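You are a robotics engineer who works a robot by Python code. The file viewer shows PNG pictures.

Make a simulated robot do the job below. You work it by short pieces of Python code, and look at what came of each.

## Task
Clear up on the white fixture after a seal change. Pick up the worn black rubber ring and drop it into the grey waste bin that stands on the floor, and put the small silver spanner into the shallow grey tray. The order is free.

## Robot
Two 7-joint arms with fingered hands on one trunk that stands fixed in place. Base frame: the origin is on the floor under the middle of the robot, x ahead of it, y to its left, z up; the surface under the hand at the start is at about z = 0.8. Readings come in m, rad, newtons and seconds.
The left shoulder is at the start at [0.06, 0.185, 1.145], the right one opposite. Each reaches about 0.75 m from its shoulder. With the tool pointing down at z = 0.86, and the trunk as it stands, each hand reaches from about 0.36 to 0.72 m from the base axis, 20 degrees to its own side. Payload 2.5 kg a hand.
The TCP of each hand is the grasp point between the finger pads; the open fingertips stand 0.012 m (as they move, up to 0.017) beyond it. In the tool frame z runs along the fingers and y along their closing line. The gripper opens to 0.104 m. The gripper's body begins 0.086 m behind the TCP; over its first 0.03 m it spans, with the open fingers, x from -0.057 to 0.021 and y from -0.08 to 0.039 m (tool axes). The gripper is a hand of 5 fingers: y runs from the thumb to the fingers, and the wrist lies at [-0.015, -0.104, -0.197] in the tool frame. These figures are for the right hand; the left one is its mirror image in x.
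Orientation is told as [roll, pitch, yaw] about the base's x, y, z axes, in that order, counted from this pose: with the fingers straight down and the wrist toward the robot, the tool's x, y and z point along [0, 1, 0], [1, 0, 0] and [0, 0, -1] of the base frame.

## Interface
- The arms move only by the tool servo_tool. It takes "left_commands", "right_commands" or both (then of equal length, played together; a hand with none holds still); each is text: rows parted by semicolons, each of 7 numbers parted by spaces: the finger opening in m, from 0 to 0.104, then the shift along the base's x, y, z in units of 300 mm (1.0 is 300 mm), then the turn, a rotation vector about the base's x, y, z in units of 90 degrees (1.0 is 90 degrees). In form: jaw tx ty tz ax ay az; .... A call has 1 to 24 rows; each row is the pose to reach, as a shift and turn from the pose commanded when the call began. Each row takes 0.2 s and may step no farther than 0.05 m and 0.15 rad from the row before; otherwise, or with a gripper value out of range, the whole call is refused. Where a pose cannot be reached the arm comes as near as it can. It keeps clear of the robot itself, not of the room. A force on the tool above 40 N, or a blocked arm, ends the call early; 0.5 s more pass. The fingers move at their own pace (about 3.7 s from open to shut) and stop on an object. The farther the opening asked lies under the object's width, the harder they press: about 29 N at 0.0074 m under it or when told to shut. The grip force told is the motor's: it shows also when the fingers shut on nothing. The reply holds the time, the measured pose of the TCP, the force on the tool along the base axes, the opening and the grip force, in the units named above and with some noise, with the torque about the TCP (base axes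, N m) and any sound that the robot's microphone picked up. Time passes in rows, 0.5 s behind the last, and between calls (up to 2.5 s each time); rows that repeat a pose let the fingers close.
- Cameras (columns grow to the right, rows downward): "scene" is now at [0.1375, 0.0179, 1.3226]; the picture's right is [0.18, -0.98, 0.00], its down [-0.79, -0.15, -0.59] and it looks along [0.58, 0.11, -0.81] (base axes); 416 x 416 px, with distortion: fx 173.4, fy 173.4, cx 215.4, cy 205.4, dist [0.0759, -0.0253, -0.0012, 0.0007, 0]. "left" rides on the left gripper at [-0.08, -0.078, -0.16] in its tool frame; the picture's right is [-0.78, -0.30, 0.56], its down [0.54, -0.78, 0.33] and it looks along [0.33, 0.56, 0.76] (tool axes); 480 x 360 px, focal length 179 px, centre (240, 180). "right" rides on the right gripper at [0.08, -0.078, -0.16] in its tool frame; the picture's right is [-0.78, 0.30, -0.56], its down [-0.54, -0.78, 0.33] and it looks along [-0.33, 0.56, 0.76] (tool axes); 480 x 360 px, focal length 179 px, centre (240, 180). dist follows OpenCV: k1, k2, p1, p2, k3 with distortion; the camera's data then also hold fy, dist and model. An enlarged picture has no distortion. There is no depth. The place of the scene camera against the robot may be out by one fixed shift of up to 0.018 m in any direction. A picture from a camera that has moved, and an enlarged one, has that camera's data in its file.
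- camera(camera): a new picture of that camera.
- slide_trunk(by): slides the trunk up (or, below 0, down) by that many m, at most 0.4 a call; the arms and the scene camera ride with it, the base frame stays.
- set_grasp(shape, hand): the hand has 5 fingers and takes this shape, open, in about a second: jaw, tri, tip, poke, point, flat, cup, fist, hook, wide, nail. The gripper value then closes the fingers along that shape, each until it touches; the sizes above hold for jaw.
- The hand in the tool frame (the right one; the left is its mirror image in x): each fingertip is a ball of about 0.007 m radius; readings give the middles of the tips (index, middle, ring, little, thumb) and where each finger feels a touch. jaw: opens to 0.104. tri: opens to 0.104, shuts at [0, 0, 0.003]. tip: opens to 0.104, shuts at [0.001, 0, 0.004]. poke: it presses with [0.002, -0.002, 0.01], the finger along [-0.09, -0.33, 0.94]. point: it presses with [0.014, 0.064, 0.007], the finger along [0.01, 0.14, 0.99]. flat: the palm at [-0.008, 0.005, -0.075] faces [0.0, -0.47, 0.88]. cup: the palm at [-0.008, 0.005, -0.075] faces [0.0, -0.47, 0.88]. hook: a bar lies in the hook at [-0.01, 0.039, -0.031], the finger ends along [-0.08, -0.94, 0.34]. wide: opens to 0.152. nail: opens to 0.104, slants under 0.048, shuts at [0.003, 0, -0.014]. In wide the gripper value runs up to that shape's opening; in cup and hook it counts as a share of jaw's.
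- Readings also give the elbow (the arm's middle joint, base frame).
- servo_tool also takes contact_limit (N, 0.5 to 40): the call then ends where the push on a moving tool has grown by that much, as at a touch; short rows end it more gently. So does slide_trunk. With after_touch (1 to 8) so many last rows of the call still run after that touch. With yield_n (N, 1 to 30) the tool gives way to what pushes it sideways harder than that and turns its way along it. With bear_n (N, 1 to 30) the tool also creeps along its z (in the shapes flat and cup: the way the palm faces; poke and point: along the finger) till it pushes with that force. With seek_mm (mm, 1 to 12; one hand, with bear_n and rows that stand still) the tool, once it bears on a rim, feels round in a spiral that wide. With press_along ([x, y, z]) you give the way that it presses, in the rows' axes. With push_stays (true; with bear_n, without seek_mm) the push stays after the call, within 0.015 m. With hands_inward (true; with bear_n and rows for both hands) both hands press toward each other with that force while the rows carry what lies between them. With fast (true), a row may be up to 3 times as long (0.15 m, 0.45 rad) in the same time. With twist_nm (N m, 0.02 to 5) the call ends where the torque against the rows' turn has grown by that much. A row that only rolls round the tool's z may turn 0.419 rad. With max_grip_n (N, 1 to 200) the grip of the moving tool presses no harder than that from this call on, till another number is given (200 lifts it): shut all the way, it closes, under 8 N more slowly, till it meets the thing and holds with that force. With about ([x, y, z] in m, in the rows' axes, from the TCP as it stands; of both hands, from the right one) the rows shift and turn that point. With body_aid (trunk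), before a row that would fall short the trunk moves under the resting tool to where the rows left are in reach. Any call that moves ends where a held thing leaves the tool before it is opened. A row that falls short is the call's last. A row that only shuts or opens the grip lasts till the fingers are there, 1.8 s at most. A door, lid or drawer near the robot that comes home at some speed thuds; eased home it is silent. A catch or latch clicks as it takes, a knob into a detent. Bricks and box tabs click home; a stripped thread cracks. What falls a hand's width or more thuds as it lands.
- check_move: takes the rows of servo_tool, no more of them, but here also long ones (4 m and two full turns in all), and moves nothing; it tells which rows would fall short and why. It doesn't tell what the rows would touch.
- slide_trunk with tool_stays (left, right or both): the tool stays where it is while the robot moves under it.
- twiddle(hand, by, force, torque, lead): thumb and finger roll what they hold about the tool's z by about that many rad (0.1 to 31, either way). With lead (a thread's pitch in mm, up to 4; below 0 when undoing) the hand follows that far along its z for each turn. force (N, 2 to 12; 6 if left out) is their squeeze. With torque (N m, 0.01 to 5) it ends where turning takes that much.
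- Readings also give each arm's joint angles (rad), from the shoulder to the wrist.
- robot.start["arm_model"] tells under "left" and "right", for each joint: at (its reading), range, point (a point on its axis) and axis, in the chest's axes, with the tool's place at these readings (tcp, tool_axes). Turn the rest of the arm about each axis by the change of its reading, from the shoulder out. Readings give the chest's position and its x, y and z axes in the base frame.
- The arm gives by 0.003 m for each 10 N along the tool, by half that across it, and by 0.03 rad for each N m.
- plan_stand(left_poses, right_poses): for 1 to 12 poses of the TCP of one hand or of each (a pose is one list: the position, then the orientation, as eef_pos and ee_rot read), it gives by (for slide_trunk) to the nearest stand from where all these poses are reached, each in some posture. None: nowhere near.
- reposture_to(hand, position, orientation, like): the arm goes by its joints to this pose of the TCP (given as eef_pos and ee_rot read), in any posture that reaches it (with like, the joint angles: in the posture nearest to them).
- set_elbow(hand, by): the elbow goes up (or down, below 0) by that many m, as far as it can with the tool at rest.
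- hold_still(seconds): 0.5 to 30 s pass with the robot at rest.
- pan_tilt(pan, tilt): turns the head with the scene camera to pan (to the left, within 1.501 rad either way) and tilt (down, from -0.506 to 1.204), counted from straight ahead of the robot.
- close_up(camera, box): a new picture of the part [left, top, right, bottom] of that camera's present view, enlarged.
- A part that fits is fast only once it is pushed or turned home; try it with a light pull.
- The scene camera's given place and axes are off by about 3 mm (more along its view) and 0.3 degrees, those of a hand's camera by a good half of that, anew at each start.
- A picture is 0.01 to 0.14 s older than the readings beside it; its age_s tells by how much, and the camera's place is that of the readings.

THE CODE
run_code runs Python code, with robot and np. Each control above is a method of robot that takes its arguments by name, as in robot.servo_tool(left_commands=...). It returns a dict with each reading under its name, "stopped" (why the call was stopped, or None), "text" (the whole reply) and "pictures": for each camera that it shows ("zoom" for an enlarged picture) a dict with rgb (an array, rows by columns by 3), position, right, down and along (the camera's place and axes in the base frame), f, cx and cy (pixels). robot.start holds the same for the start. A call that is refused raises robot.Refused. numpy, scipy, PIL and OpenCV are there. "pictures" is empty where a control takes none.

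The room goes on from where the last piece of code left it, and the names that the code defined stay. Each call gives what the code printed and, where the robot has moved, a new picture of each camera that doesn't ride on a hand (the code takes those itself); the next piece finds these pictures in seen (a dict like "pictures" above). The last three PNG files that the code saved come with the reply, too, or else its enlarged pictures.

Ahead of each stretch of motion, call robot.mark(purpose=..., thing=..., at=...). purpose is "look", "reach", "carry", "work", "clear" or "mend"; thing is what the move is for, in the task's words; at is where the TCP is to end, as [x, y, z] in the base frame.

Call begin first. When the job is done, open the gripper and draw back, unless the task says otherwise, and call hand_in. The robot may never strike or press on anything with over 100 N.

Request:
begin()

```text
The code runs in /workdir/runs/start0.
clock: 0.0
left_eef_pos: [0.4095, 0.3634, 1.1193]
left_ee_rot: [-0.001, 0.001, 0.001]
left_ft_force: [0.5, 0.4, -0.1]
left_wrist_torque: [-0.01, 0.06, 0.0]
left_gripper_width: 0.1037
left_gripper_force: 0.0
left_shape: jaw
left_fingertips: [[-0.0058, 0.0581, 0.003], [0.0115, 0.0594, 0.0043], [0.0274, 0.0599, 0.0008], [0.0428, 0.0571, -0.019], [0.0007, -0.0591, 0.0027]]
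left_joint angles: [1.154, 1.286, -0.337, 1.82, 1.37, -1.806, 0.342]
left_elbow: [0.143, 0.4416, 1.1272]
right_eef_pos: [0.4526, 0.0014, 1.1398]
right_ee_rot: [0.002, 0.003, -0.003]
right_ft_force: [0.2, -0.4, 0.1]
right_wrist_torque: [-0.01, -0.01, 0.02]
right_gripper_width: 0.1035
right_gripper_force: 0.1
right_shape: jaw
right_fingertips: [[0.0057, 0.0582, 0.003], [-0.0109, 0.0591, 0.0036], [-0.0282, 0.0593, -0.0004], [-0.0426, 0.0568, -0.0197], [-0.0006, -0.059, 0.0015]]
right_joint angles: [1.976, 0.323, -1.332, 1.665, -1.789, 1.749, -1.843]
right_elbow: [0.301, -0.2545, 1.2517]
trunk travel left (down, up): [-0.7, 0.15]
chest position: [0.0048, 0.0028, 1.145]
chest axes: [[1.0, -0.0004, -0.0035], [0.0004, 1.0, -0.0018], [0.0035, 0.0018, 1.0]]
head pan, tilt: [0.187, 0.934]
at 0 s; pictures: scene
```

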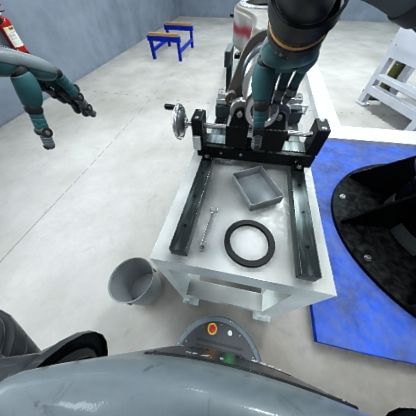

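```python
from PIL import Image
import json
s=robot.start
print(s.keys())
p=s['pictures']['scene']
print({k:v for k,v in p.items() if k!='rgb'})
print(s['arm_model'])
z1=robot.close_up(camera='scene',box=[170,140,330,300])
z2=robot.close_up(camera='scene',box=[90,235,180,325])
z3=robot.close_up(camera='scene',box=[175,190,245,260])
for z in (z1,z2,z3): print({k:v for k,v in z['pictures']['zoom'].items() if k!='rgb'}, z['pictures']['zoom']['rgb'].shape)
```

```text
dict_keys(['stopped', 'text', 'clock', 'left_eef_pos', 'left_ee_rot', 'left_ft_force', 'left_wrist_torque', 'left_gripper_width', 'left_gripper_force', 'left_shape', 'left_fingertips', 'left_joint angles', 'left_elbow', 'right_eef_pos', 'right_ee_rot', 'right_ft_force', 'right_wrist_torque', 'right_gripper_width', 'right_gripper_force', 'right_shape', 'right_fingertips', 'right_joint angles', 'right_elbow', 'trunk travel left (down, up)', 'chest position', 'chest axes', 'head pan, tilt', 'pictures', 'arm_model'])
{'position': array([0.1375, 0.0179, 1.3226]), 'right': array([ 0.1849, -0.9828,  0.0011]), 'down': array([-0.7919, -0.1497, -0.5921]), 'along': array([ 0.582 ,  0.1086, -0.8059]), 'f': 173.4, 'cx': 215.4, 'cy': 205.4, 'fy': 173.4, 'dist': array([ 0.0759, -0.0253, -0.0012,  0.0007,  0.    ]), 'model': 'radial', 'age_s': 0.034}
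{'left': {'at': [1.15331, 1.28596, -0.33737, 1.82073, 1.36956, -1.80729, 0.34278], 'range': [[-1.15192, 2.96706], [-0.40143, 2.56563], [-2.56563, 2.56563], [0.03491, 2.51327], [-2.86234, 2.86234], [-2.00713, 2.00713], [-3.00197, 3.00197]], 'point': [[0.056, 0.1228, 0.0004], [0.056, 0.183, 0.0005], [0.0769, 0.2607, -0.0085], [0.1389, 0.4403, -0.0149], [0.195, 0.4316, 0.0471], [0.2966, 0.3745, 0.1755], [0.33, 0.3746, 0.1318]], 'axis': [[0.0, -1.0, -0.0018], [0.4022, -0.0016, 0.9155], [-0.2573, -0.9599, 0.1114], [0.696, -0.264, -0.6678], [-0.5859, 0.3288, -0.7407], [-0.2676, -0.9412, -0.2062], [-0.6064, -0.0018, 0.7952]], 'slides': [False, False, False, False, False, False, False], 'tcp': [0.4022, 0.36, -0.0212], 'tool_axes': [[0.0004, 1.0, 0.0025], [1.0, -0.0004, 0.0057], [0.0057, 0.0025, -1.0]]}, 'right': {'at': [1.97589, 0.32201, -1.33134, 1.66452, -1.78861, 1.74847, -1.84324], 'range': [[-1.15192, 2.96706], [-0.40143, 2.56563], [-2.56563, 2.56563], [0.03491, 2.51327], [-2.86234, 2.86234], [-2.00713, 2.00713], [-3.00197, 3.00197]], 'point': [[0.056, -0.1268, -0.0001], [0.056, -0.187, -0.0002], [0.1265, -0.2127, 0.0303], [0.2948, -0.2543, 0.1083], [0.3211, -0.1816, 0.1412], [0.3395, -0.0175, 0.1941], [0.3728, -0.0174, 0.1504]], 'axis': [[0.0, -1.0, -0.0018], [0.3973, 0.0016, -0.9177], [0.8705, -0.3172, 0.3763], [-0.4548, -0.2265, 0.8613], [0.1058, 0.9465, 0.3047], [-0.7651, 0.2732, -0.5831], [0.6065, 0.0015, -0.7951]], 'slides': [False, False, False, False, False, False, False], 'tcp': [0.4451, -0.002, -0.0025], 'tool_axes': [[0.0025, 1.0, 0.0038], [1.0, -0.0026, 0.0058], [0.0059, 0.0038, -1.0]]}}
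{'position': array([0.1375, 0.0179, 1.3226]), 'right': array([ 0.1849, -0.9828,  0.0011]), 'down': array([-0.7919, -0.1497, -0.5921]), 'along': array([ 0.582 ,  0.1086, -0.8059]), 'f': 458.7, 'cx': 120.3, 'cy': 170.5, 'age_s': 0.034} (416, 416, 3)
{'position': array([0.1375, 0.0179, 1.3226]), 'right': array([ 0.1849, -0.9828,  0.0011]), 'down': array([-0.7919, -0.1497, -0.5921]), 'along': array([ 0.582 ,  0.1086, -0.8059]), 'f': 824.2, 'cx': 579.0, 'cy': -137.1, 'age_s': 0.034} (416, 416, 3)
{'position': array([0.1375, 0.0179, 1.3226]), 'right': array([ 0.1849, -0.9828,  0.0011]), 'down': array([-0.7919, -0.1497, -0.5921]), 'along': array([ 0.582 ,  0.1086, -0.8059]), 'f': 1034.3, 'cx': 240.1, 'cy': 92.1, 'age_s': 0.034} (416, 416, 3)
at 0 s; pictures: 002_zoom.png, 003_zoom.png, 004_zoom.png
```

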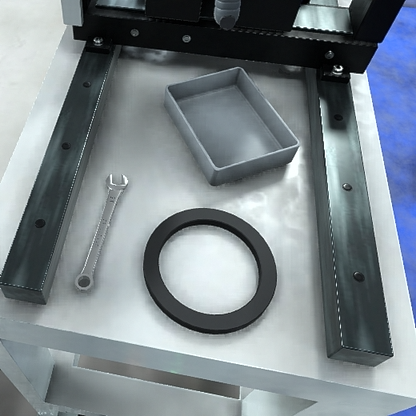

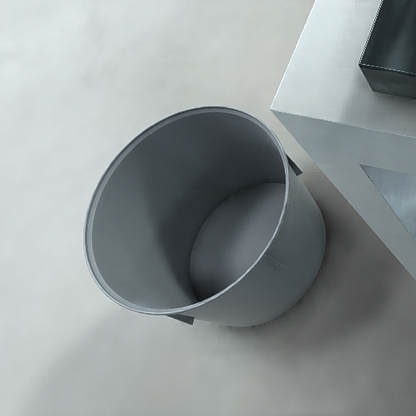

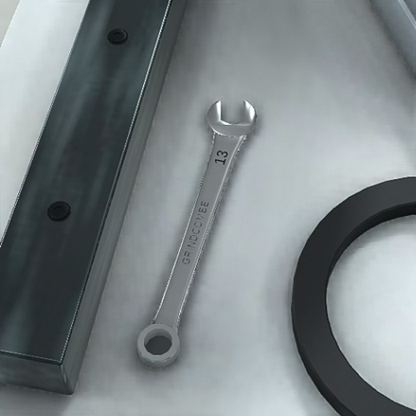

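```python
import cv2
from scipy.spatial.transform import Rotation as Rot
def ray(p,u,v):
    if 'dist' in p and p['dist'] is not None:
        K=np.array([[p['f'],0,p['cx']],[0,p.get('fy',p['f']),p['cy']],[0,0,1.]])
        x,y=cv2.undistortPoints(np.array([[[u,v]]],float),K,np.array(p['dist']))[0,0]
    else:
        x=(u-p['cx'])/p['f']; y=(v-p['cy'])/p['f']
    d=np.array(p['along'])+x*np.array(p['right'])+y*np.array(p['down'])
    return np.array(p['position']),d/np.linalg.norm(d)
def onz(p,u,v,z):
    o,d=ray(p,u,v); return o+d*(z-o[2])/d[2]
def proj(p,X):
    d=np.array(X)-np.array(p['position'])
    x=d@np.array(p['right'])/(d@np.array(p['along'])); y=d@np.array(p['down'])/(d@np.array(p['along']))
    if 'dist' in p and p['dist'] is not None:
        k1,k2,p1,p2,k3=p['dist']; r2=x*x+y*y; k=1+k1*r2+k2*r2*r2
        x,y=x*k+2*p1*x*y+p2*(r2+2*x*x), y*k+p1*(r2+2*y*y)+2*p2*x*y
    return np.array([p['cx']+p['f']*x,p['cy']+p['f']*y])
def tri(obs):
    A=np.zeros((3,3));b=np.zeros(3);R=[]
    for p,u,v in obs:
        o,d=ray(p,u,v);M=np.eye(3)-np.outer(d,d);A+=M;b+=M@o;R.append((o,M))
    X=np.linalg.solve(A,b)
    return X,[round(float(np.linalg.norm(M@(X-o))),4) for o,M in R]
def save(p,name,s=2):
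    im=Image.fromarray(p['rgb']); im.resize((im.width*s,im.height*s),Image.LANCZOS).save(name)
np.set_printoptions(precision=4,suppress=True)
Z1,Z2,Z3=[z['pictures']['zoom'] for z in (z1,z2,z3)]
R0=robot.camera(camera='right')['pictures']['right']
L0=robot.camera(camera='left')['pictures']['left']
save(R0,'r0.png');save(L0,'l0.png')
for q in (R0,L0): print({k:v for k,v in q.items() if k!='rgb'})
```

```text
{'position': array([0.3764, 0.0824, 1.2993]), 'right': array([ 0.2951, -0.7767,  0.5565]), 'down': array([-0.7792, -0.5327, -0.3303]), 'along': array([ 0.5531, -0.3361, -0.7623]), 'f': 178.9, 'cx': 240.0, 'cy': 180.0, 'age_s': 0.043}
{'position': array([0.3325, 0.2837, 1.2798]), 'right': array([-0.2959, -0.7775, -0.555 ]), 'down': array([-0.7768,  0.534 , -0.3339]), 'along': array([ 0.5559,  0.3323, -0.7619]), 'f': 178.9, 'cx': 240.0, 'cy': 180.0, 'age_s': 0.036}
at 0 s; pictures: r0.png, l0.png
```

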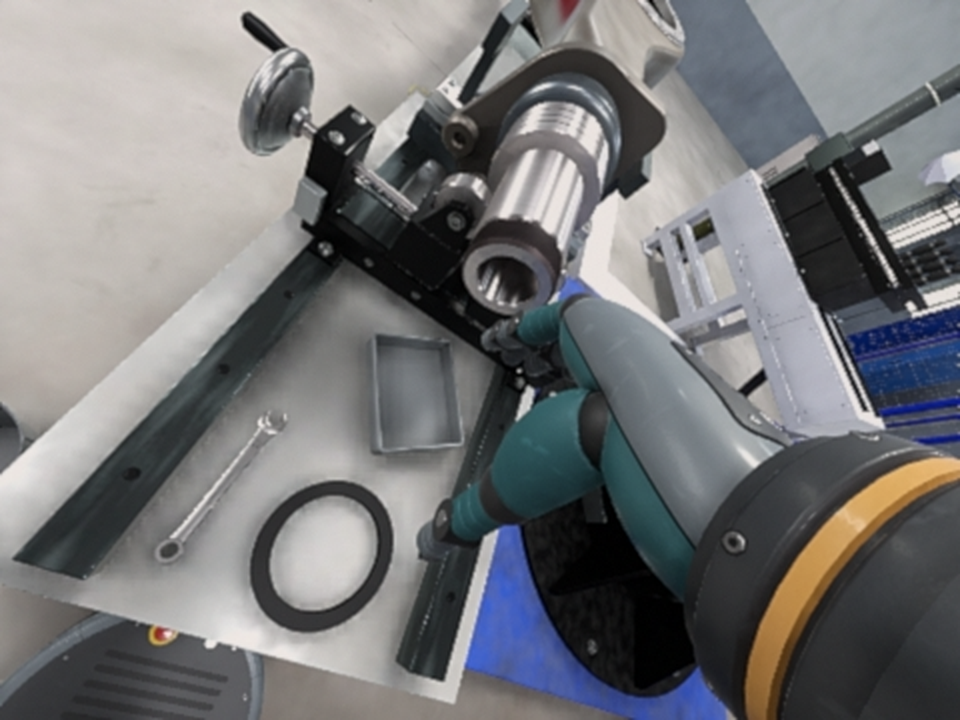

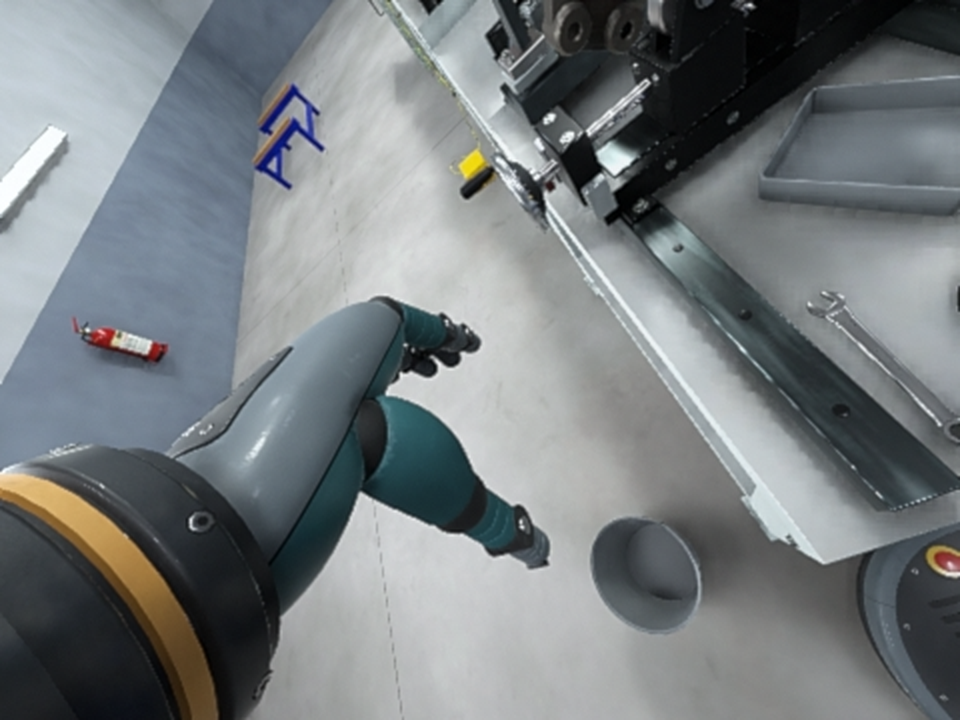

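```python
def cu(cam,box,name=None,s=2):
    p=robot.close_up(camera=cam,box=box)['pictures']['zoom']
    if name: save(p,name,s)
    return p
RZ1=cu('right',[60,195,220,325],'a.png')
LZ1=cu('left',[360,130,480,270],'b.png')
RZ2=cu('right',[160,100,320,240],'c.png')
for q in (RZ1,LZ1,RZ2): print({k:v for k,v in q.items() if k!='rgb'},q['rgb'].shape)
```

```text
{'position': array([0.3764, 0.0824, 1.2993]), 'right': array([ 0.2951, -0.7767,  0.5565]), 'down': array([-0.7792, -0.5327, -0.3303]), 'along': array([ 0.5531, -0.3361, -0.7623]), 'f': 495.5, 'cx': 516.9, 'cy': -41.5, 'age_s': 0.043} (360, 480, 3)
{'position': array([0.3325, 0.2837, 1.2798]), 'right': array([-0.2959, -0.7775, -0.555 ]), 'down': array([-0.7768,  0.534 , -0.3339]), 'along': array([ 0.5559,  0.3323, -0.7619]), 'f': 460.1, 'cx': -137.1, 'cy': 128.6, 'age_s': 0.036} (360, 480, 3)
{'position': array([0.3764, 0.0824, 1.2993]), 'right': array([ 0.2951, -0.7767,  0.5565]), 'down': array([-0.7792, -0.5327, -0.3303]), 'along': array([ 0.5531, -0.3361, -0.7623]), 'f': 460.1, 'cx': 240.0, 'cy': 205.7, 'age_s': 0.043} (360, 480, 3)
at 0 s; pictures: a.png, b.png, c.png
```

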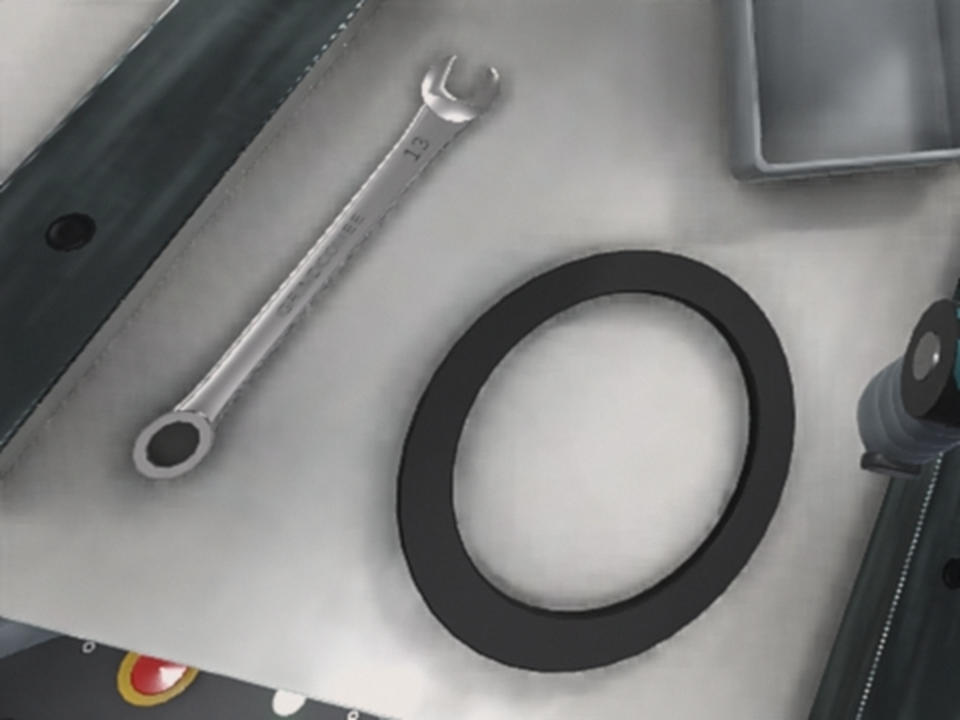

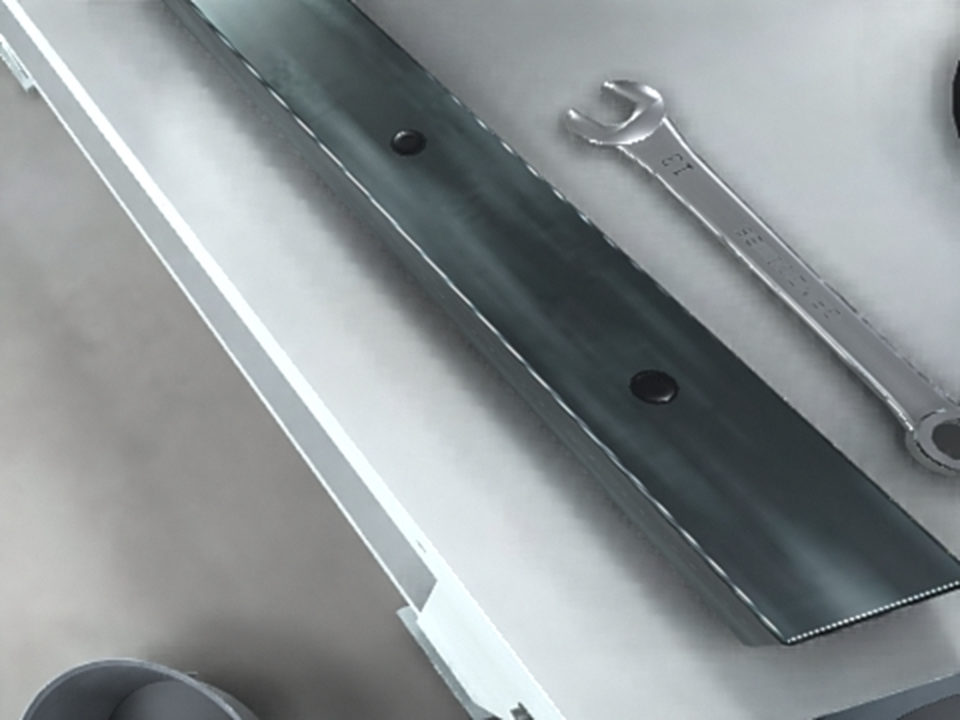

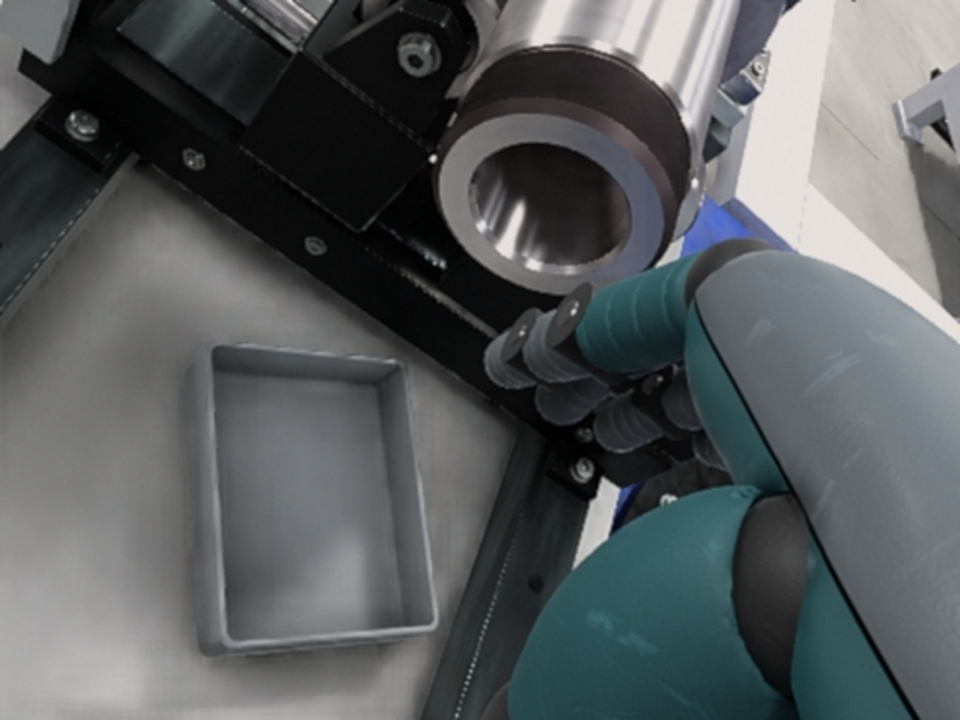

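```python
h=lambda p,u,v:(p,u/2,v/2)
F={
'ringend':[h(RZ1,173,443),h(LZ1,948,438),(Z3,157.5,343)],
'13':[h(RZ1,417,149),h(LZ1,677,164),(Z3,221,158)],
'bolt1':[h(RZ1,70,231),h(LZ1,654,386),(Z3,59,211)],
'bolt2':[h(R0,224,369),h(LZ1,407,141),(Z3,118,36)],
'tipL':[h(RZ1,452,56),h(LZ1,570,112),(Z3,218,101)],
'tipR':[h(RZ1,493,68),h(LZ1,607,83),(Z3,245,100)],
'railcorner':[h(R0,15,559),h(LZ1,787,640),(Z1,1,285)],
'trayFL':[h(RZ2,212,345),h(L0,815,87),(Z1,164,86)],
'trayNL':[h(RZ2,224,645),(Z1,215,169)],
'trayNR':[h(RZ2,436,628),(Z1,299,145)],
'trayFR':[h(RZ2,402,362),(Z1,241,67)],
'boltL':[h(RZ2,82,124),h(L0,640,207),(Z1,98,41)],
'boltR':[h(RZ2,582,468),(Z1,338,69)],
}
for k,o in F.items():
    print(k,*tri(o), '| hands',*(tri(o[:2]) if len(o)==3 else ''))
LZ2=cu('left',[360,20,480,120],'a.png')
LZ3=cu('left',[280,245,370,325],'b.png')
SZ4=cu('scene',[220,155,295,220],'c.png')
```

```text
ringend [0.3373 0.1017 0.8086] [0.0012, 0.003, 0.0038] | hands [0.3356 0.1019 0.8022] [0.0, 0.0]
13 [0.4541 0.0914 0.8103] [0.0006, 0.0037, 0.0043] | hands [0.4536 0.0916 0.8037] [0.0009, 0.0009]
bolt1 [0.3825 0.1625 0.849 ] [0.0001, 0.0039, 0.0038] | hands [0.3813 0.1634 0.8424] [0.0013, 0.0013]
bolt2 [0.5016 0.1622 0.8489] [0.001, 0.0041, 0.0047] | hands [0.5022 0.1631 0.8407] [0.0007, 0.0007]
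tipL [0.4932 0.1014 0.8106] [0.0005, 0.0045, 0.005] | hands [0.4932 0.1018 0.803 ] [0.0014, 0.0014]
tipR [0.4961 0.0851 0.8116] [0.0004, 0.0045, 0.0049] | hands [0.4965 0.085  0.8033] [0.0014, 0.0014]
railcorner [0.3042 0.1848 0.8425] [0.0007, 0.0031, 0.0035] | hands [0.3026 0.1861 0.8393] [0.0011, 0.0011]
trayFL [0.5813 0.0449 0.9454] [0.0095, 0.0278, 0.0276] | hands [0.5637 0.0608 0.9943] [0.0091, 0.0091]
trayNL [ 0.4988 -0.0339  0.8545] [0.0029, 0.0029] | hands
trayNR [ 0.5624 -0.1415  0.8496] [0.0034, 0.0034] | hands
trayFR [ 0.7015 -0.0591  0.8512] [0.0048, 0.0048] | hands
boltL [0.7024 0.1628 0.8624] [0.0011, 0.0054, 0.0064] | hands [0.7054 0.1641 0.8541] [0.0015, 0.0015]
boltR [ 0.7015 -0.1954  0.8683] [0.0051, 0.0051] | hands
at 0 s; pictures: a.png, b.png, c.png
```

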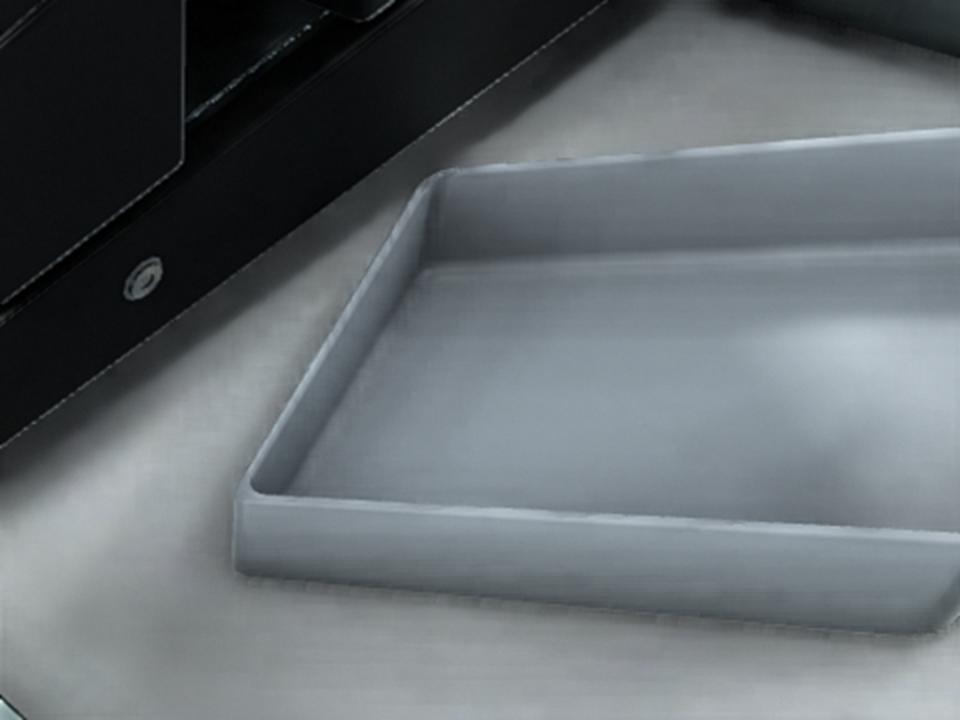

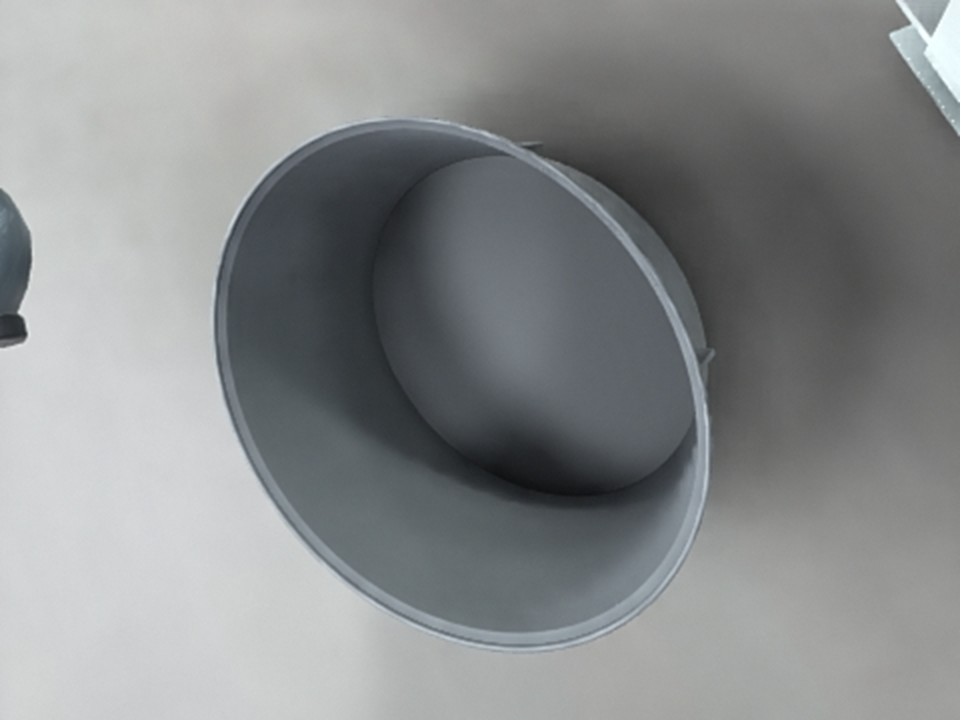

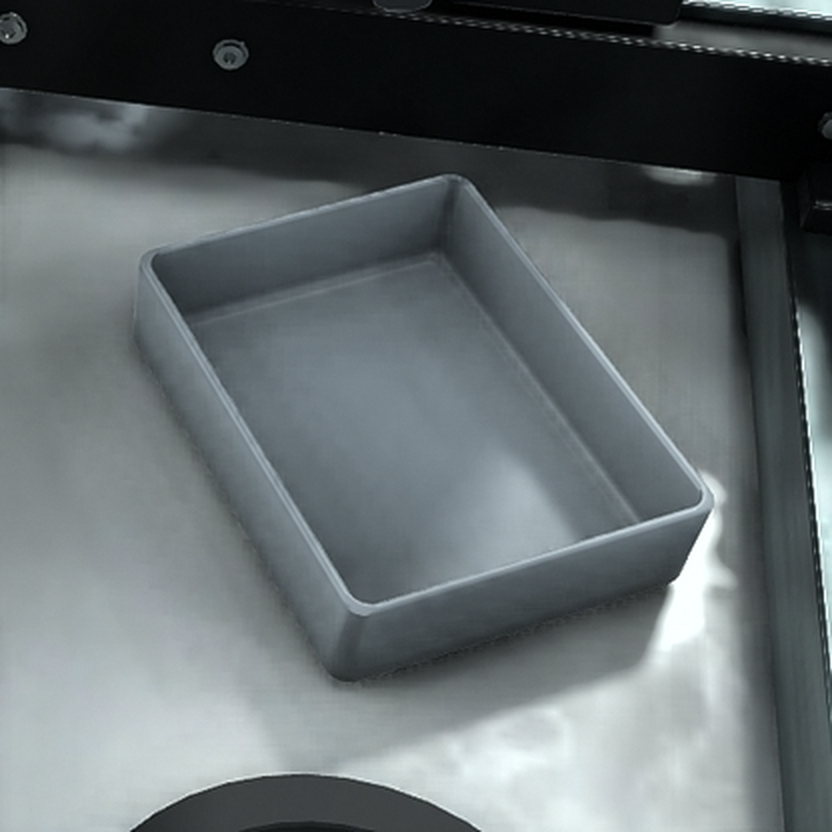

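```python
from scipy.optimize import least_squares
F['trayFL']=[h(RZ2,212,347),h(LZ2,243,492),h(SZ4,146,255)]
F['trayFR']=[h(RZ2,402,363),h(LZ2,437,173),h(SZ4,455,177)]
F['trayNL']=[h(RZ2,224,645),h(SZ4,358,609)]
F['trayNR']=[h(RZ2,435,627),h(SZ4,710,503)]
keys=[k for k in F if len(F[k])==3]
def res(sh):
    r=[]
    for k in keys:
        X,_=tri(F[k][:2]); p,u,v=F[k][2]; o,d=ray(p,u,v); w=X-(o+sh); r+=list(w-(w@d)*d)
    return r
sh=least_squares(res,np.zeros(3)).x; print('shift',sh,np.abs(res(sh)).max())
def fix(p):
    q=dict(p); q['position']=np.array(p['position'])+sh; return q
for k,o in F.items():
    o2=o[:-1]+[(fix(o[-1][0]),)+tuple(o[-1][1:])]
    print(k,*tri(o2))
# ring
def fitc(P):
    P=np.array(P)[:,:2]; r=least_squares(lambda c:np.linalg.norm(P-c[:2],axis=1)-c[2],[*P.mean(0),.05]); return r.x,np.abs(r.fun).max()
def ringfit(p,seed,z,thr=75):
    g=p['rgb'].mean(2); m=(g<thr).astype(np.uint8)
    n,lab=cv2.connectedComponents(m); m=(lab==lab[seed[1],seed[0]]).astype(np.uint8)
    cs,_=cv2.findContours(m,cv2.RETR_CCOMP,cv2.CHAIN_APPROX_NONE)
    cs=sorted(cs,key=len)[::-1][:2]
    return [fitc([onz(p,u+.5,v+.5,z) for u,v in c[:,0]]) for c in cs]
for z in (.8,.805,.81):
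    print(z,ringfit(RZ1,(212,250),z),ringfit(fix(Z1),(151,262),z))
# bin rim
bl=[(215,310),(240,205),(320,135),(400,118),(520,145),(620,230),(680,320),(710,440),(690,540),(620,625),(520,652),(400,615),(300,530),(235,420)]
bs=[(85,240),(95,190),(130,142),(170,116),(215,106),(260,120),(283,155),(288,195),(272,243),(235,285),(190,308),(150,314),(110,297),(91,268)]
for z in (.2,.25,.28,.3,.32,.35,.4):
    print(z,fitc([onz(LZ3,u/2,v/2,z) for u,v in bl]),fitc([onz(fix(Z2),u,v,z) for u,v in bs]))
bb=[(373,290),(385,225),(430,172),(490,156),(390,370),(450,450),(520,488),(590,495),(660,470),(690,430)]
print(fitc([onz(LZ3,u/2,v/2,0.005) for u,v in bb]))
SZ5=cu('scene',[200,60,330,190],'a.png')
LZ4=cu('left',[230,0,400,130],'b.png')
RZ4=cu('right',[110,0,350,180],'c.png')
```

```text
shift [-0.0037  0.0032 -0.0086] 0.0020134481285430106
ringend [0.3356 0.1021 0.8029] [0.0002, 0.0001, 0.0001]
13 [0.4536 0.0918 0.8036] [0.001, 0.0009, 0.0003]
bolt1 [0.3813 0.1634 0.8422] [0.0013, 0.0013, 0.0001]
bolt2 [0.502  0.1632 0.8413] [0.0007, 0.0008, 0.0001]
tipL [0.4932 0.1019 0.8035] [0.0014, 0.0015, 0.0001]
tipR [0.4961 0.0854 0.8047] [0.0014, 0.0015, 0.0003]
railcorner [0.3023 0.1857 0.8363] [0.0016, 0.0011, 0.0009]
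trayFL [0.6434 0.0459 0.8381] [0.0007, 0.0005, 0.0005]
trayNL [ 0.5024 -0.0357  0.8384] [0.0006, 0.0006]
trayNR [ 0.5663 -0.1432  0.837 ] [0.0001, 0.0001]
trayFR [ 0.7055 -0.0587  0.8393] [0.0013, 0.0009, 0.0011]
boltL [0.7051 0.164  0.8551] [0.0013, 0.0019, 0.0007]
boltR [ 0.709  -0.1994  0.8543] [0.0008, 0.0008]
0.8 [(array([ 0.3823, -0.0421,  0.0792]), np.float64(0.0010630367631608295)), (array([ 0.3824, -0.0405,  0.0601]), np.float64(0.0008768346877676414))] [(array([ 0.3845, -0.0413,  0.0799]), np.float64(0.001943401401757583)), (array([ 0.3828, -0.0408,  0.0594]), np.float64(0.0023261716882924527))]
0.805 [(array([ 0.3823, -0.0409,  0.0784]), np.float64(0.0010523914923445538)), (array([ 0.3823, -0.0392,  0.0595]), np.float64(0.0008680540480793253))] [(array([ 0.382 , -0.0407,  0.0791]), np.float64(0.0019244967018959697)), (array([ 0.3804, -0.0402,  0.0589]), np.float64(0.002303543538960083))]
0.81 [(array([ 0.3822, -0.0396,  0.0776]), np.float64(0.0010417462215380063)), (array([ 0.3823, -0.038 ,  0.0589]), np.float64(0.0008592734084303388))] [(array([ 0.3796, -0.0401,  0.0783]), np.float64(0.0019055920021000539)), (array([ 0.378 , -0.0396,  0.0583]), np.float64(0.0022809153896983375))]
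0.2 (array([0.2999, 0.5484, 0.1263]), np.float64(0.002121198980117922)) (array([0.312 , 0.5645, 0.1263]), np.float64(0.002059487670685728))
0.25 (array([0.3014, 0.5361, 0.1205]), np.float64(0.002022977133724263)) (array([0.304 , 0.5401, 0.1206]), np.float64(0.001967051021542987))
0.28 (array([0.3023, 0.5288, 0.117 ]), np.float64(0.0019640440256306207)) (array([0.2992, 0.5255, 0.1172]), np.float64(0.0019115890320460377))
0.3 (array([0.3029, 0.5239, 0.1146]), np.float64(0.0019247552875689272)) (array([0.296 , 0.5157, 0.1149]), np.float64(0.001874614372465222))
0.32 (array([0.3035, 0.519 , 0.1123]), np.float64(0.00188546654944384)) (array([0.2928, 0.506 , 0.1127]), np.float64(0.0018376397128541527))
0.35 (array([0.3044, 0.5116, 0.1088]), np.float64(0.0018265334410728085)) (array([0.288 , 0.4913, 0.1093]), np.float64(0.0017821777233756053))
0.4 (array([0.3059, 0.4994, 0.1029]), np.float64(0.0017283115945743721)) (array([0.28  , 0.4669, 0.1036]), np.float64(0.0016897410740280006))
(array([0.3012, 0.5323, 0.0962]), np.float64(0.0013877800238293325))
at 0 s; pictures: a.png, b.png, c.png
```

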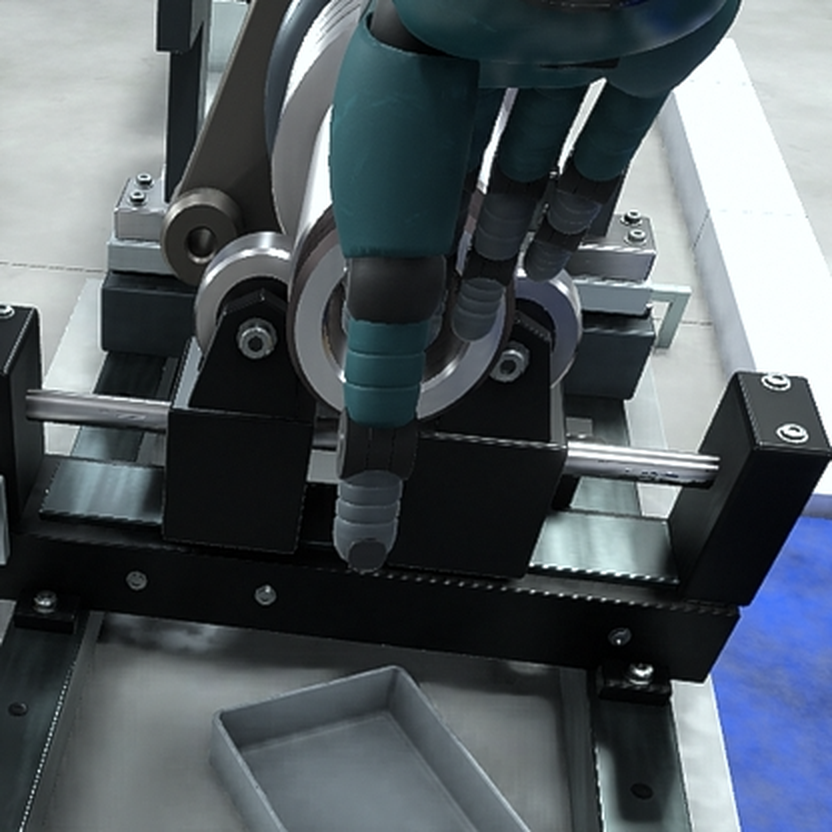

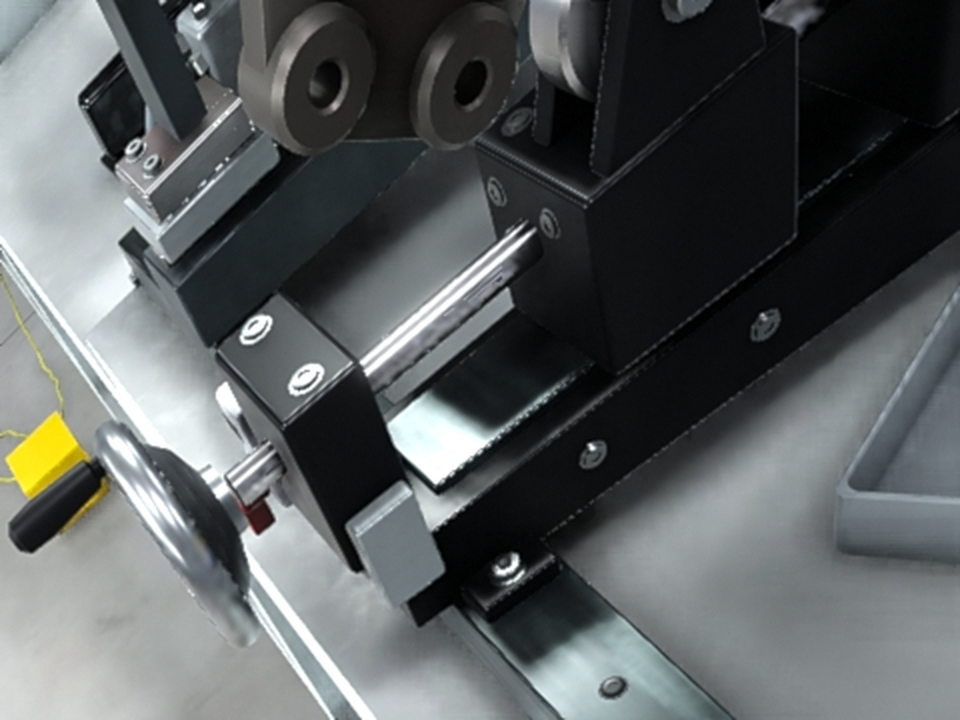

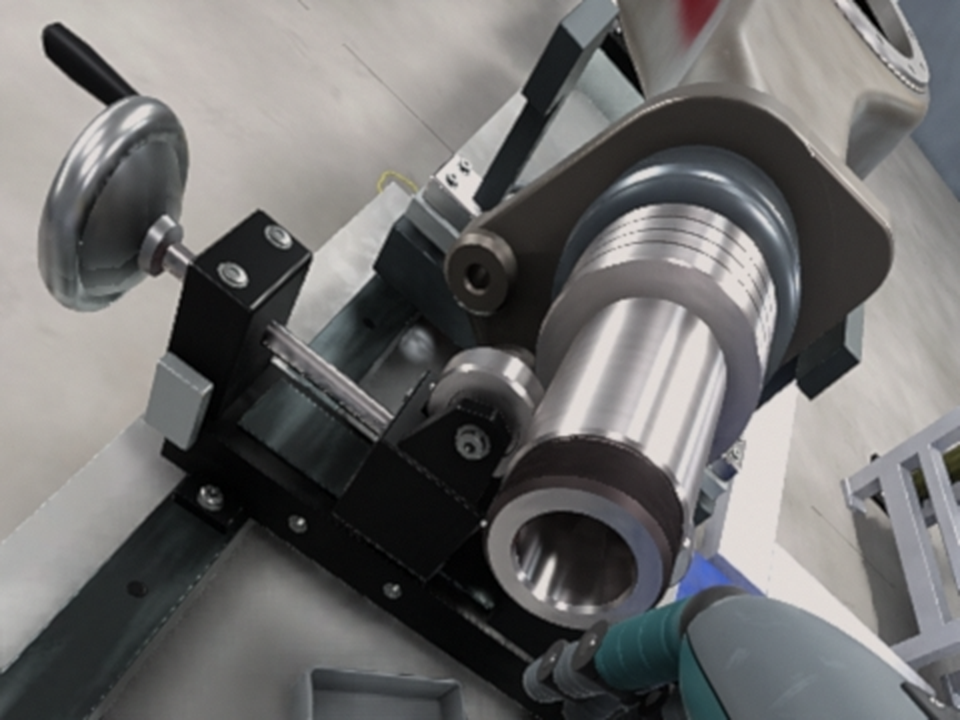

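```python
def onx(p,u,v,x):
    o,d=ray(p,u,v); return o+d*(x-o[0])/d[0]
pr=[(439,185),(450,148),(480,122),(530,113),(590,127),(640,165),(664,215),(655,255),(560,294),(500,277),(460,243)]
ps=[(297,320),(302,280),(325,240),(305,370),(335,408),(430,417),(475,385),(503,335)]
for x in (.58,.6,.62,.64,.66,.68):
    print(x,fitc([onx(RZ2,u/2,v/2,x)[1:] for u,v in pr]),fitc([onx(fix(SZ5),u/2,v/2,x)[1:] for u,v in ps]))
print('roller bolt',tri([h(RZ4,471,443),h(fix(SZ5),256,340),h(LZ4,685,5)]))
print('block corner',tri([h(RZ4,425,580),h(fix(SZ5),296,553),h(LZ4,797,238)]))
print('post bolt',tri([h(RZ4,232,273),h(LZ4,306,379)]))
print('wheel hub',tri([h(RZ4,160,245),h(LZ4,215,495)]))
print('beam bolt',tri([h(RZ4,392,591),h(LZ4,765,324),h(fix(SZ5),265,595)]))
# rail edges
for u,v in [(62,362),(120,170),(170,5)]: print('rail top in',onz(fix(Z3),u,v,.838))
for u,v in [(72,393),(130,190),(187,5)]: print('rail bottom in',onz(fix(Z3),u,v,.8))
for u,v in [(328,355),(305,68)]: print('railR bottom in',onz(fix(Z1),u,v,.8))
for u,v in [(0,328),(200,370),(405,405)]: print('front edge',onz(fix(Z1),u,v,.8))
print('corner',onz(fix(Z2),271,109,.8))
SZ6=cu('scene',[185,200,240,255],'a.png')
RZ6=cu('right',[70,200,160,285],'b.png')
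SZ7=cu('scene',[218,212,282,276],'c.png')
```

```text
0.58 (array([0.0062, 1.1211, 0.0344]), np.float64(0.0004109063055786899)) (array([-0.0087,  1.1044,  0.0395]), np.float64(0.0015436290790534699))
0.6 (array([-0.0013,  1.1036,  0.0378]), np.float64(0.0004512703826720782)) (array([-0.01  ,  1.095 ,  0.0412]), np.float64(0.0016128183388992162))
0.62 (array([-0.0088,  1.0861,  0.0412]), np.float64(0.0004916344597314173)) (array([-0.0113,  1.0856,  0.043 ]), np.float64(0.0016820075986185984))
0.64 (array([-0.0163,  1.0686,  0.0445]), np.float64(0.0005319985368190186)) (array([-0.0127,  1.0762,  0.0448]), np.float64(0.001751196858220977))
0.66 (array([-0.0237,  1.0511,  0.0479]), np.float64(0.0005723626138680465)) (array([-0.014 ,  1.0669,  0.0465]), np.float64(0.001820386117921402))
0.68 (array([-0.0312,  1.0336,  0.0513]), np.float64(0.0006127266908992623)) (array([-0.0154,  1.0575,  0.0483]), np.float64(0.001889575377466264))
roller bolt (array([0.721 , 0.051 , 1.0206]), [0.0008, 0.0018, 0.0025])
block corner (array([0.719 , 0.0146, 0.9014]), [0.0016, 0.0011, 0.0012])
post bolt (array([0.739 , 0.2041, 0.9914]), [0.0007, 0.0007])
wheel hub (array([0.769 , 0.2561, 0.951 ]), [0.0017, 0.0017])
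beam bolt (array([0.7183, 0.0281, 0.8706]), [0.0004, 0.0003, 0.0004])
rail top in [0.304  0.1394 0.838 ]
rail top in [0.4141 0.1394 0.838 ]
rail top in [0.5343 0.1393 0.838 ]
rail bottom in [0.3027 0.1392 0.8   ]
rail bottom in [0.4244 0.1398 0.8   ]
rail bottom in [0.5683 0.1378 0.8   ]
railR bottom in [ 0.3048 -0.1743  0.8   ]
railR bottom in [ 0.7702 -0.1726  0.8   ]
front edge [0.267  0.1815 0.8   ]
front edge [ 0.2642 -0.0404  0.8   ]
front edge [ 0.2692 -0.247   0.8   ]
corner [0.2783 0.2465 0.8   ]
at 0 s; pictures: a.png, b.png, c.png
```

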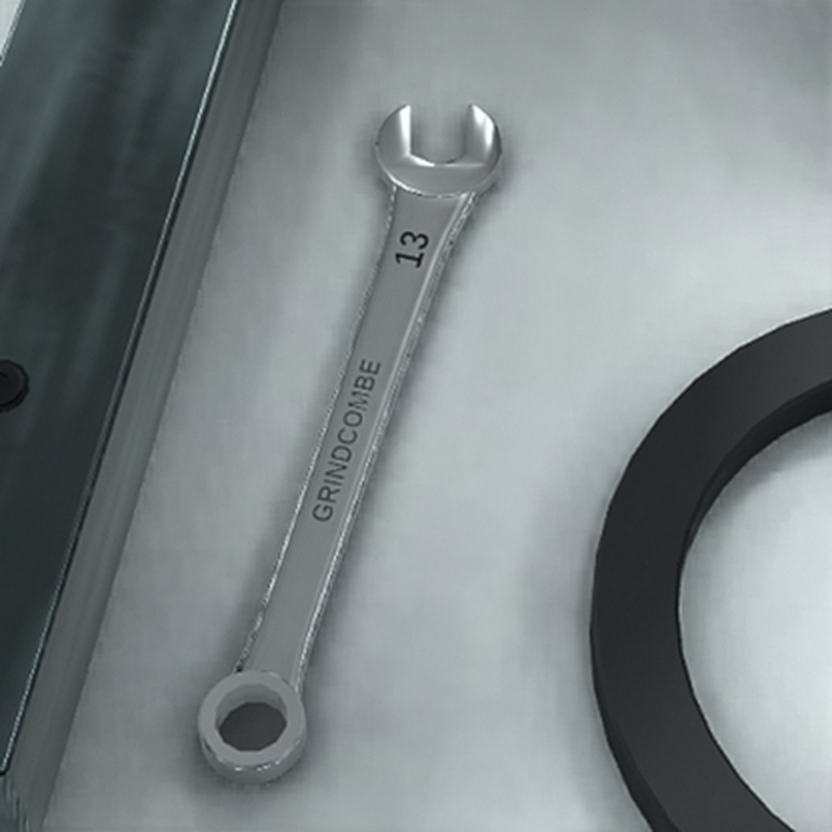

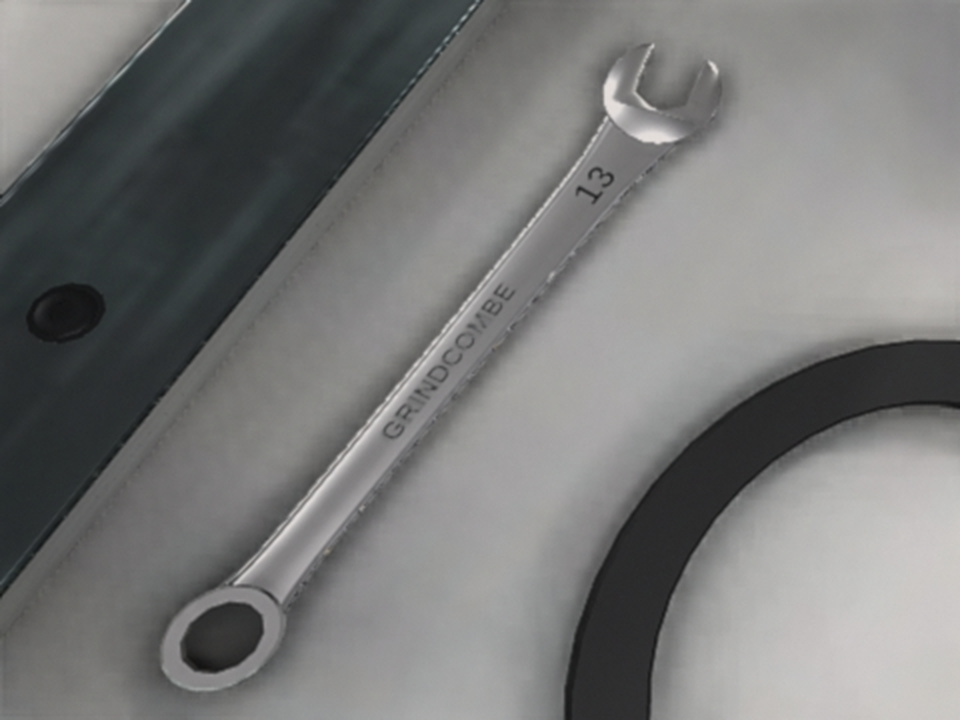

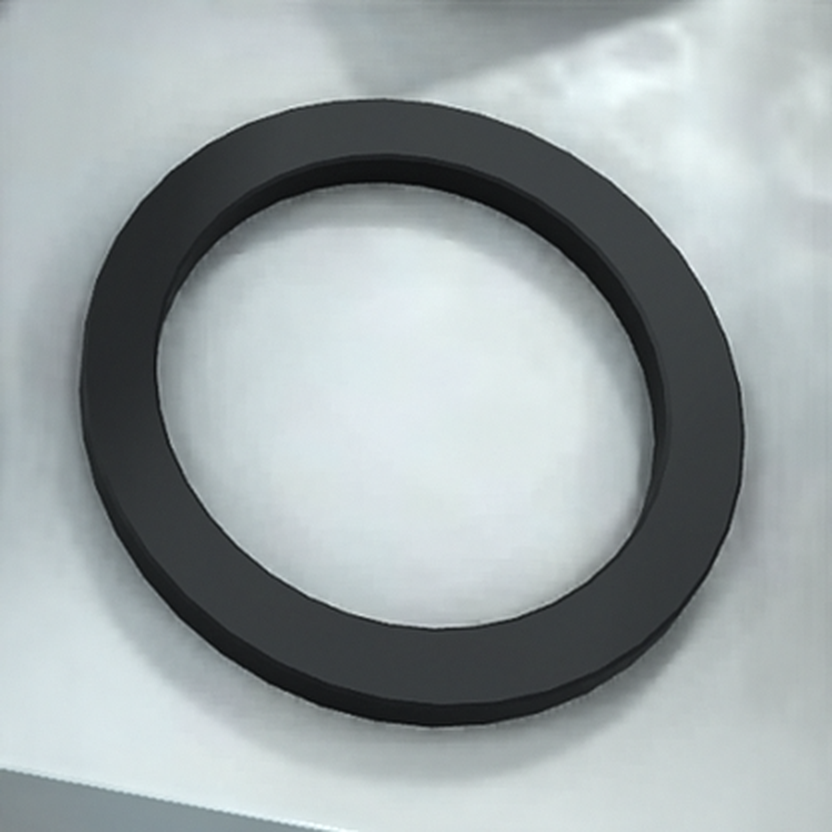

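```python
def ortho(p,z,x0,x1,y0,y1,s=4000,grid=0.02):
    # top view: up = +x, left = +y
    H=int((x1-x0)*s);W=int((y1-y0)*s)
    X=x1-(np.arange(H)+.5)/s; Y=y1-(np.arange(W)+.5)/s
    P=np.stack([*np.meshgrid(X,Y,indexing='ij'),np.full((H,W),z)],-1)-np.array(p['position'])
    a=P@np.array(p['along']); u=p['cx']+p['f']*(P@np.array(p['right']))/a-.5; v=p['cy']+p['f']*(P@np.array(p['down']))/a-.5
    im=cv2.remap(p['rgb'],u.astype(np.float32),v.astype(np.float32),cv2.INTER_CUBIC)
    if grid:
        for x in np.arange(np.ceil(x0/grid)*grid,x1,grid):
            r=int((x1-x)*s); cv2.line(im,(0,r),(W,r),(255,80,80),1); cv2.putText(im,'%.2f'%x,(2,r-2),0,.4,(255,255,0))
        for y in np.arange(np.ceil(y0/grid)*grid,y1,grid):
            c=int((y1-y)*s); cv2.line(im,(c,0),(c,H),(255,80,80),1); cv2.putText(im,'%.2f'%y,(c+2,12),0,.4,(255,255,0))
    return im
Image.fromarray(np.hstack([ortho(q,.803,.31,.51,.06,.14) for q in (fix(SZ6),RZ6,LZ1)])).save('a.png')
Image.fromarray(np.hstack([ortho(q,.838,.49,.72,-.16,.06,s=3000) for q in (fix(SZ4),RZ2)])).save('b.png')
RT0=np.array([[0,1,0],[1,0,0],[0,0,-1.]]).T
def rot(rpy): return Rot.from_euler('xyz',rpy)
def fmt(rows): return '; '.join(' '.join('%.5f'%x for x in r) for r in rows)
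def row(j,p0,r0,p,r): return [j,*((np.array(p)-p0)/.3),*((r*r0.inv()).as_rotvec()/(np.pi/2))]
st=robot.start
p0=np.array(st['right_eef_pos']);r0=rot(st['right_ee_rot'])
ry=rot([0,0,np.radians(85)])
rows=[row(.03,p0,r0,p,ry) for p in ([.412,.09,.87],[.412,.095,.795],[.412,.095,.87],[.5,-.04,.87],[.604,-.048,.87],[.604,-.048,.80])]
print(robot.check_move(right_commands=fmt(rows))['text'])
```

```text
right hand would fall short: row 1, 2, 3, 4, 5, 6 (row 1: joint 7 at its end (1 is at the shoulder); short by 0.047 m and 0.244 rad; no clear posture reaches the last pose from here; it does with the tool turned by [-0.052, -0.524, 0.0] rad about the base axes; with body_aid the robot looks for a place from which the rows are in reach)
right fingertips at the last pose, as now bent (base frame): [[0.602, 0.01, 0.797], [0.619, 0.009, 0.796], [0.636, 0.008, 0.8], [0.651, 0.004, 0.819], [0.598, -0.107, 0.798]]
at 0 s; pictures: scene, a.png, b.png
```

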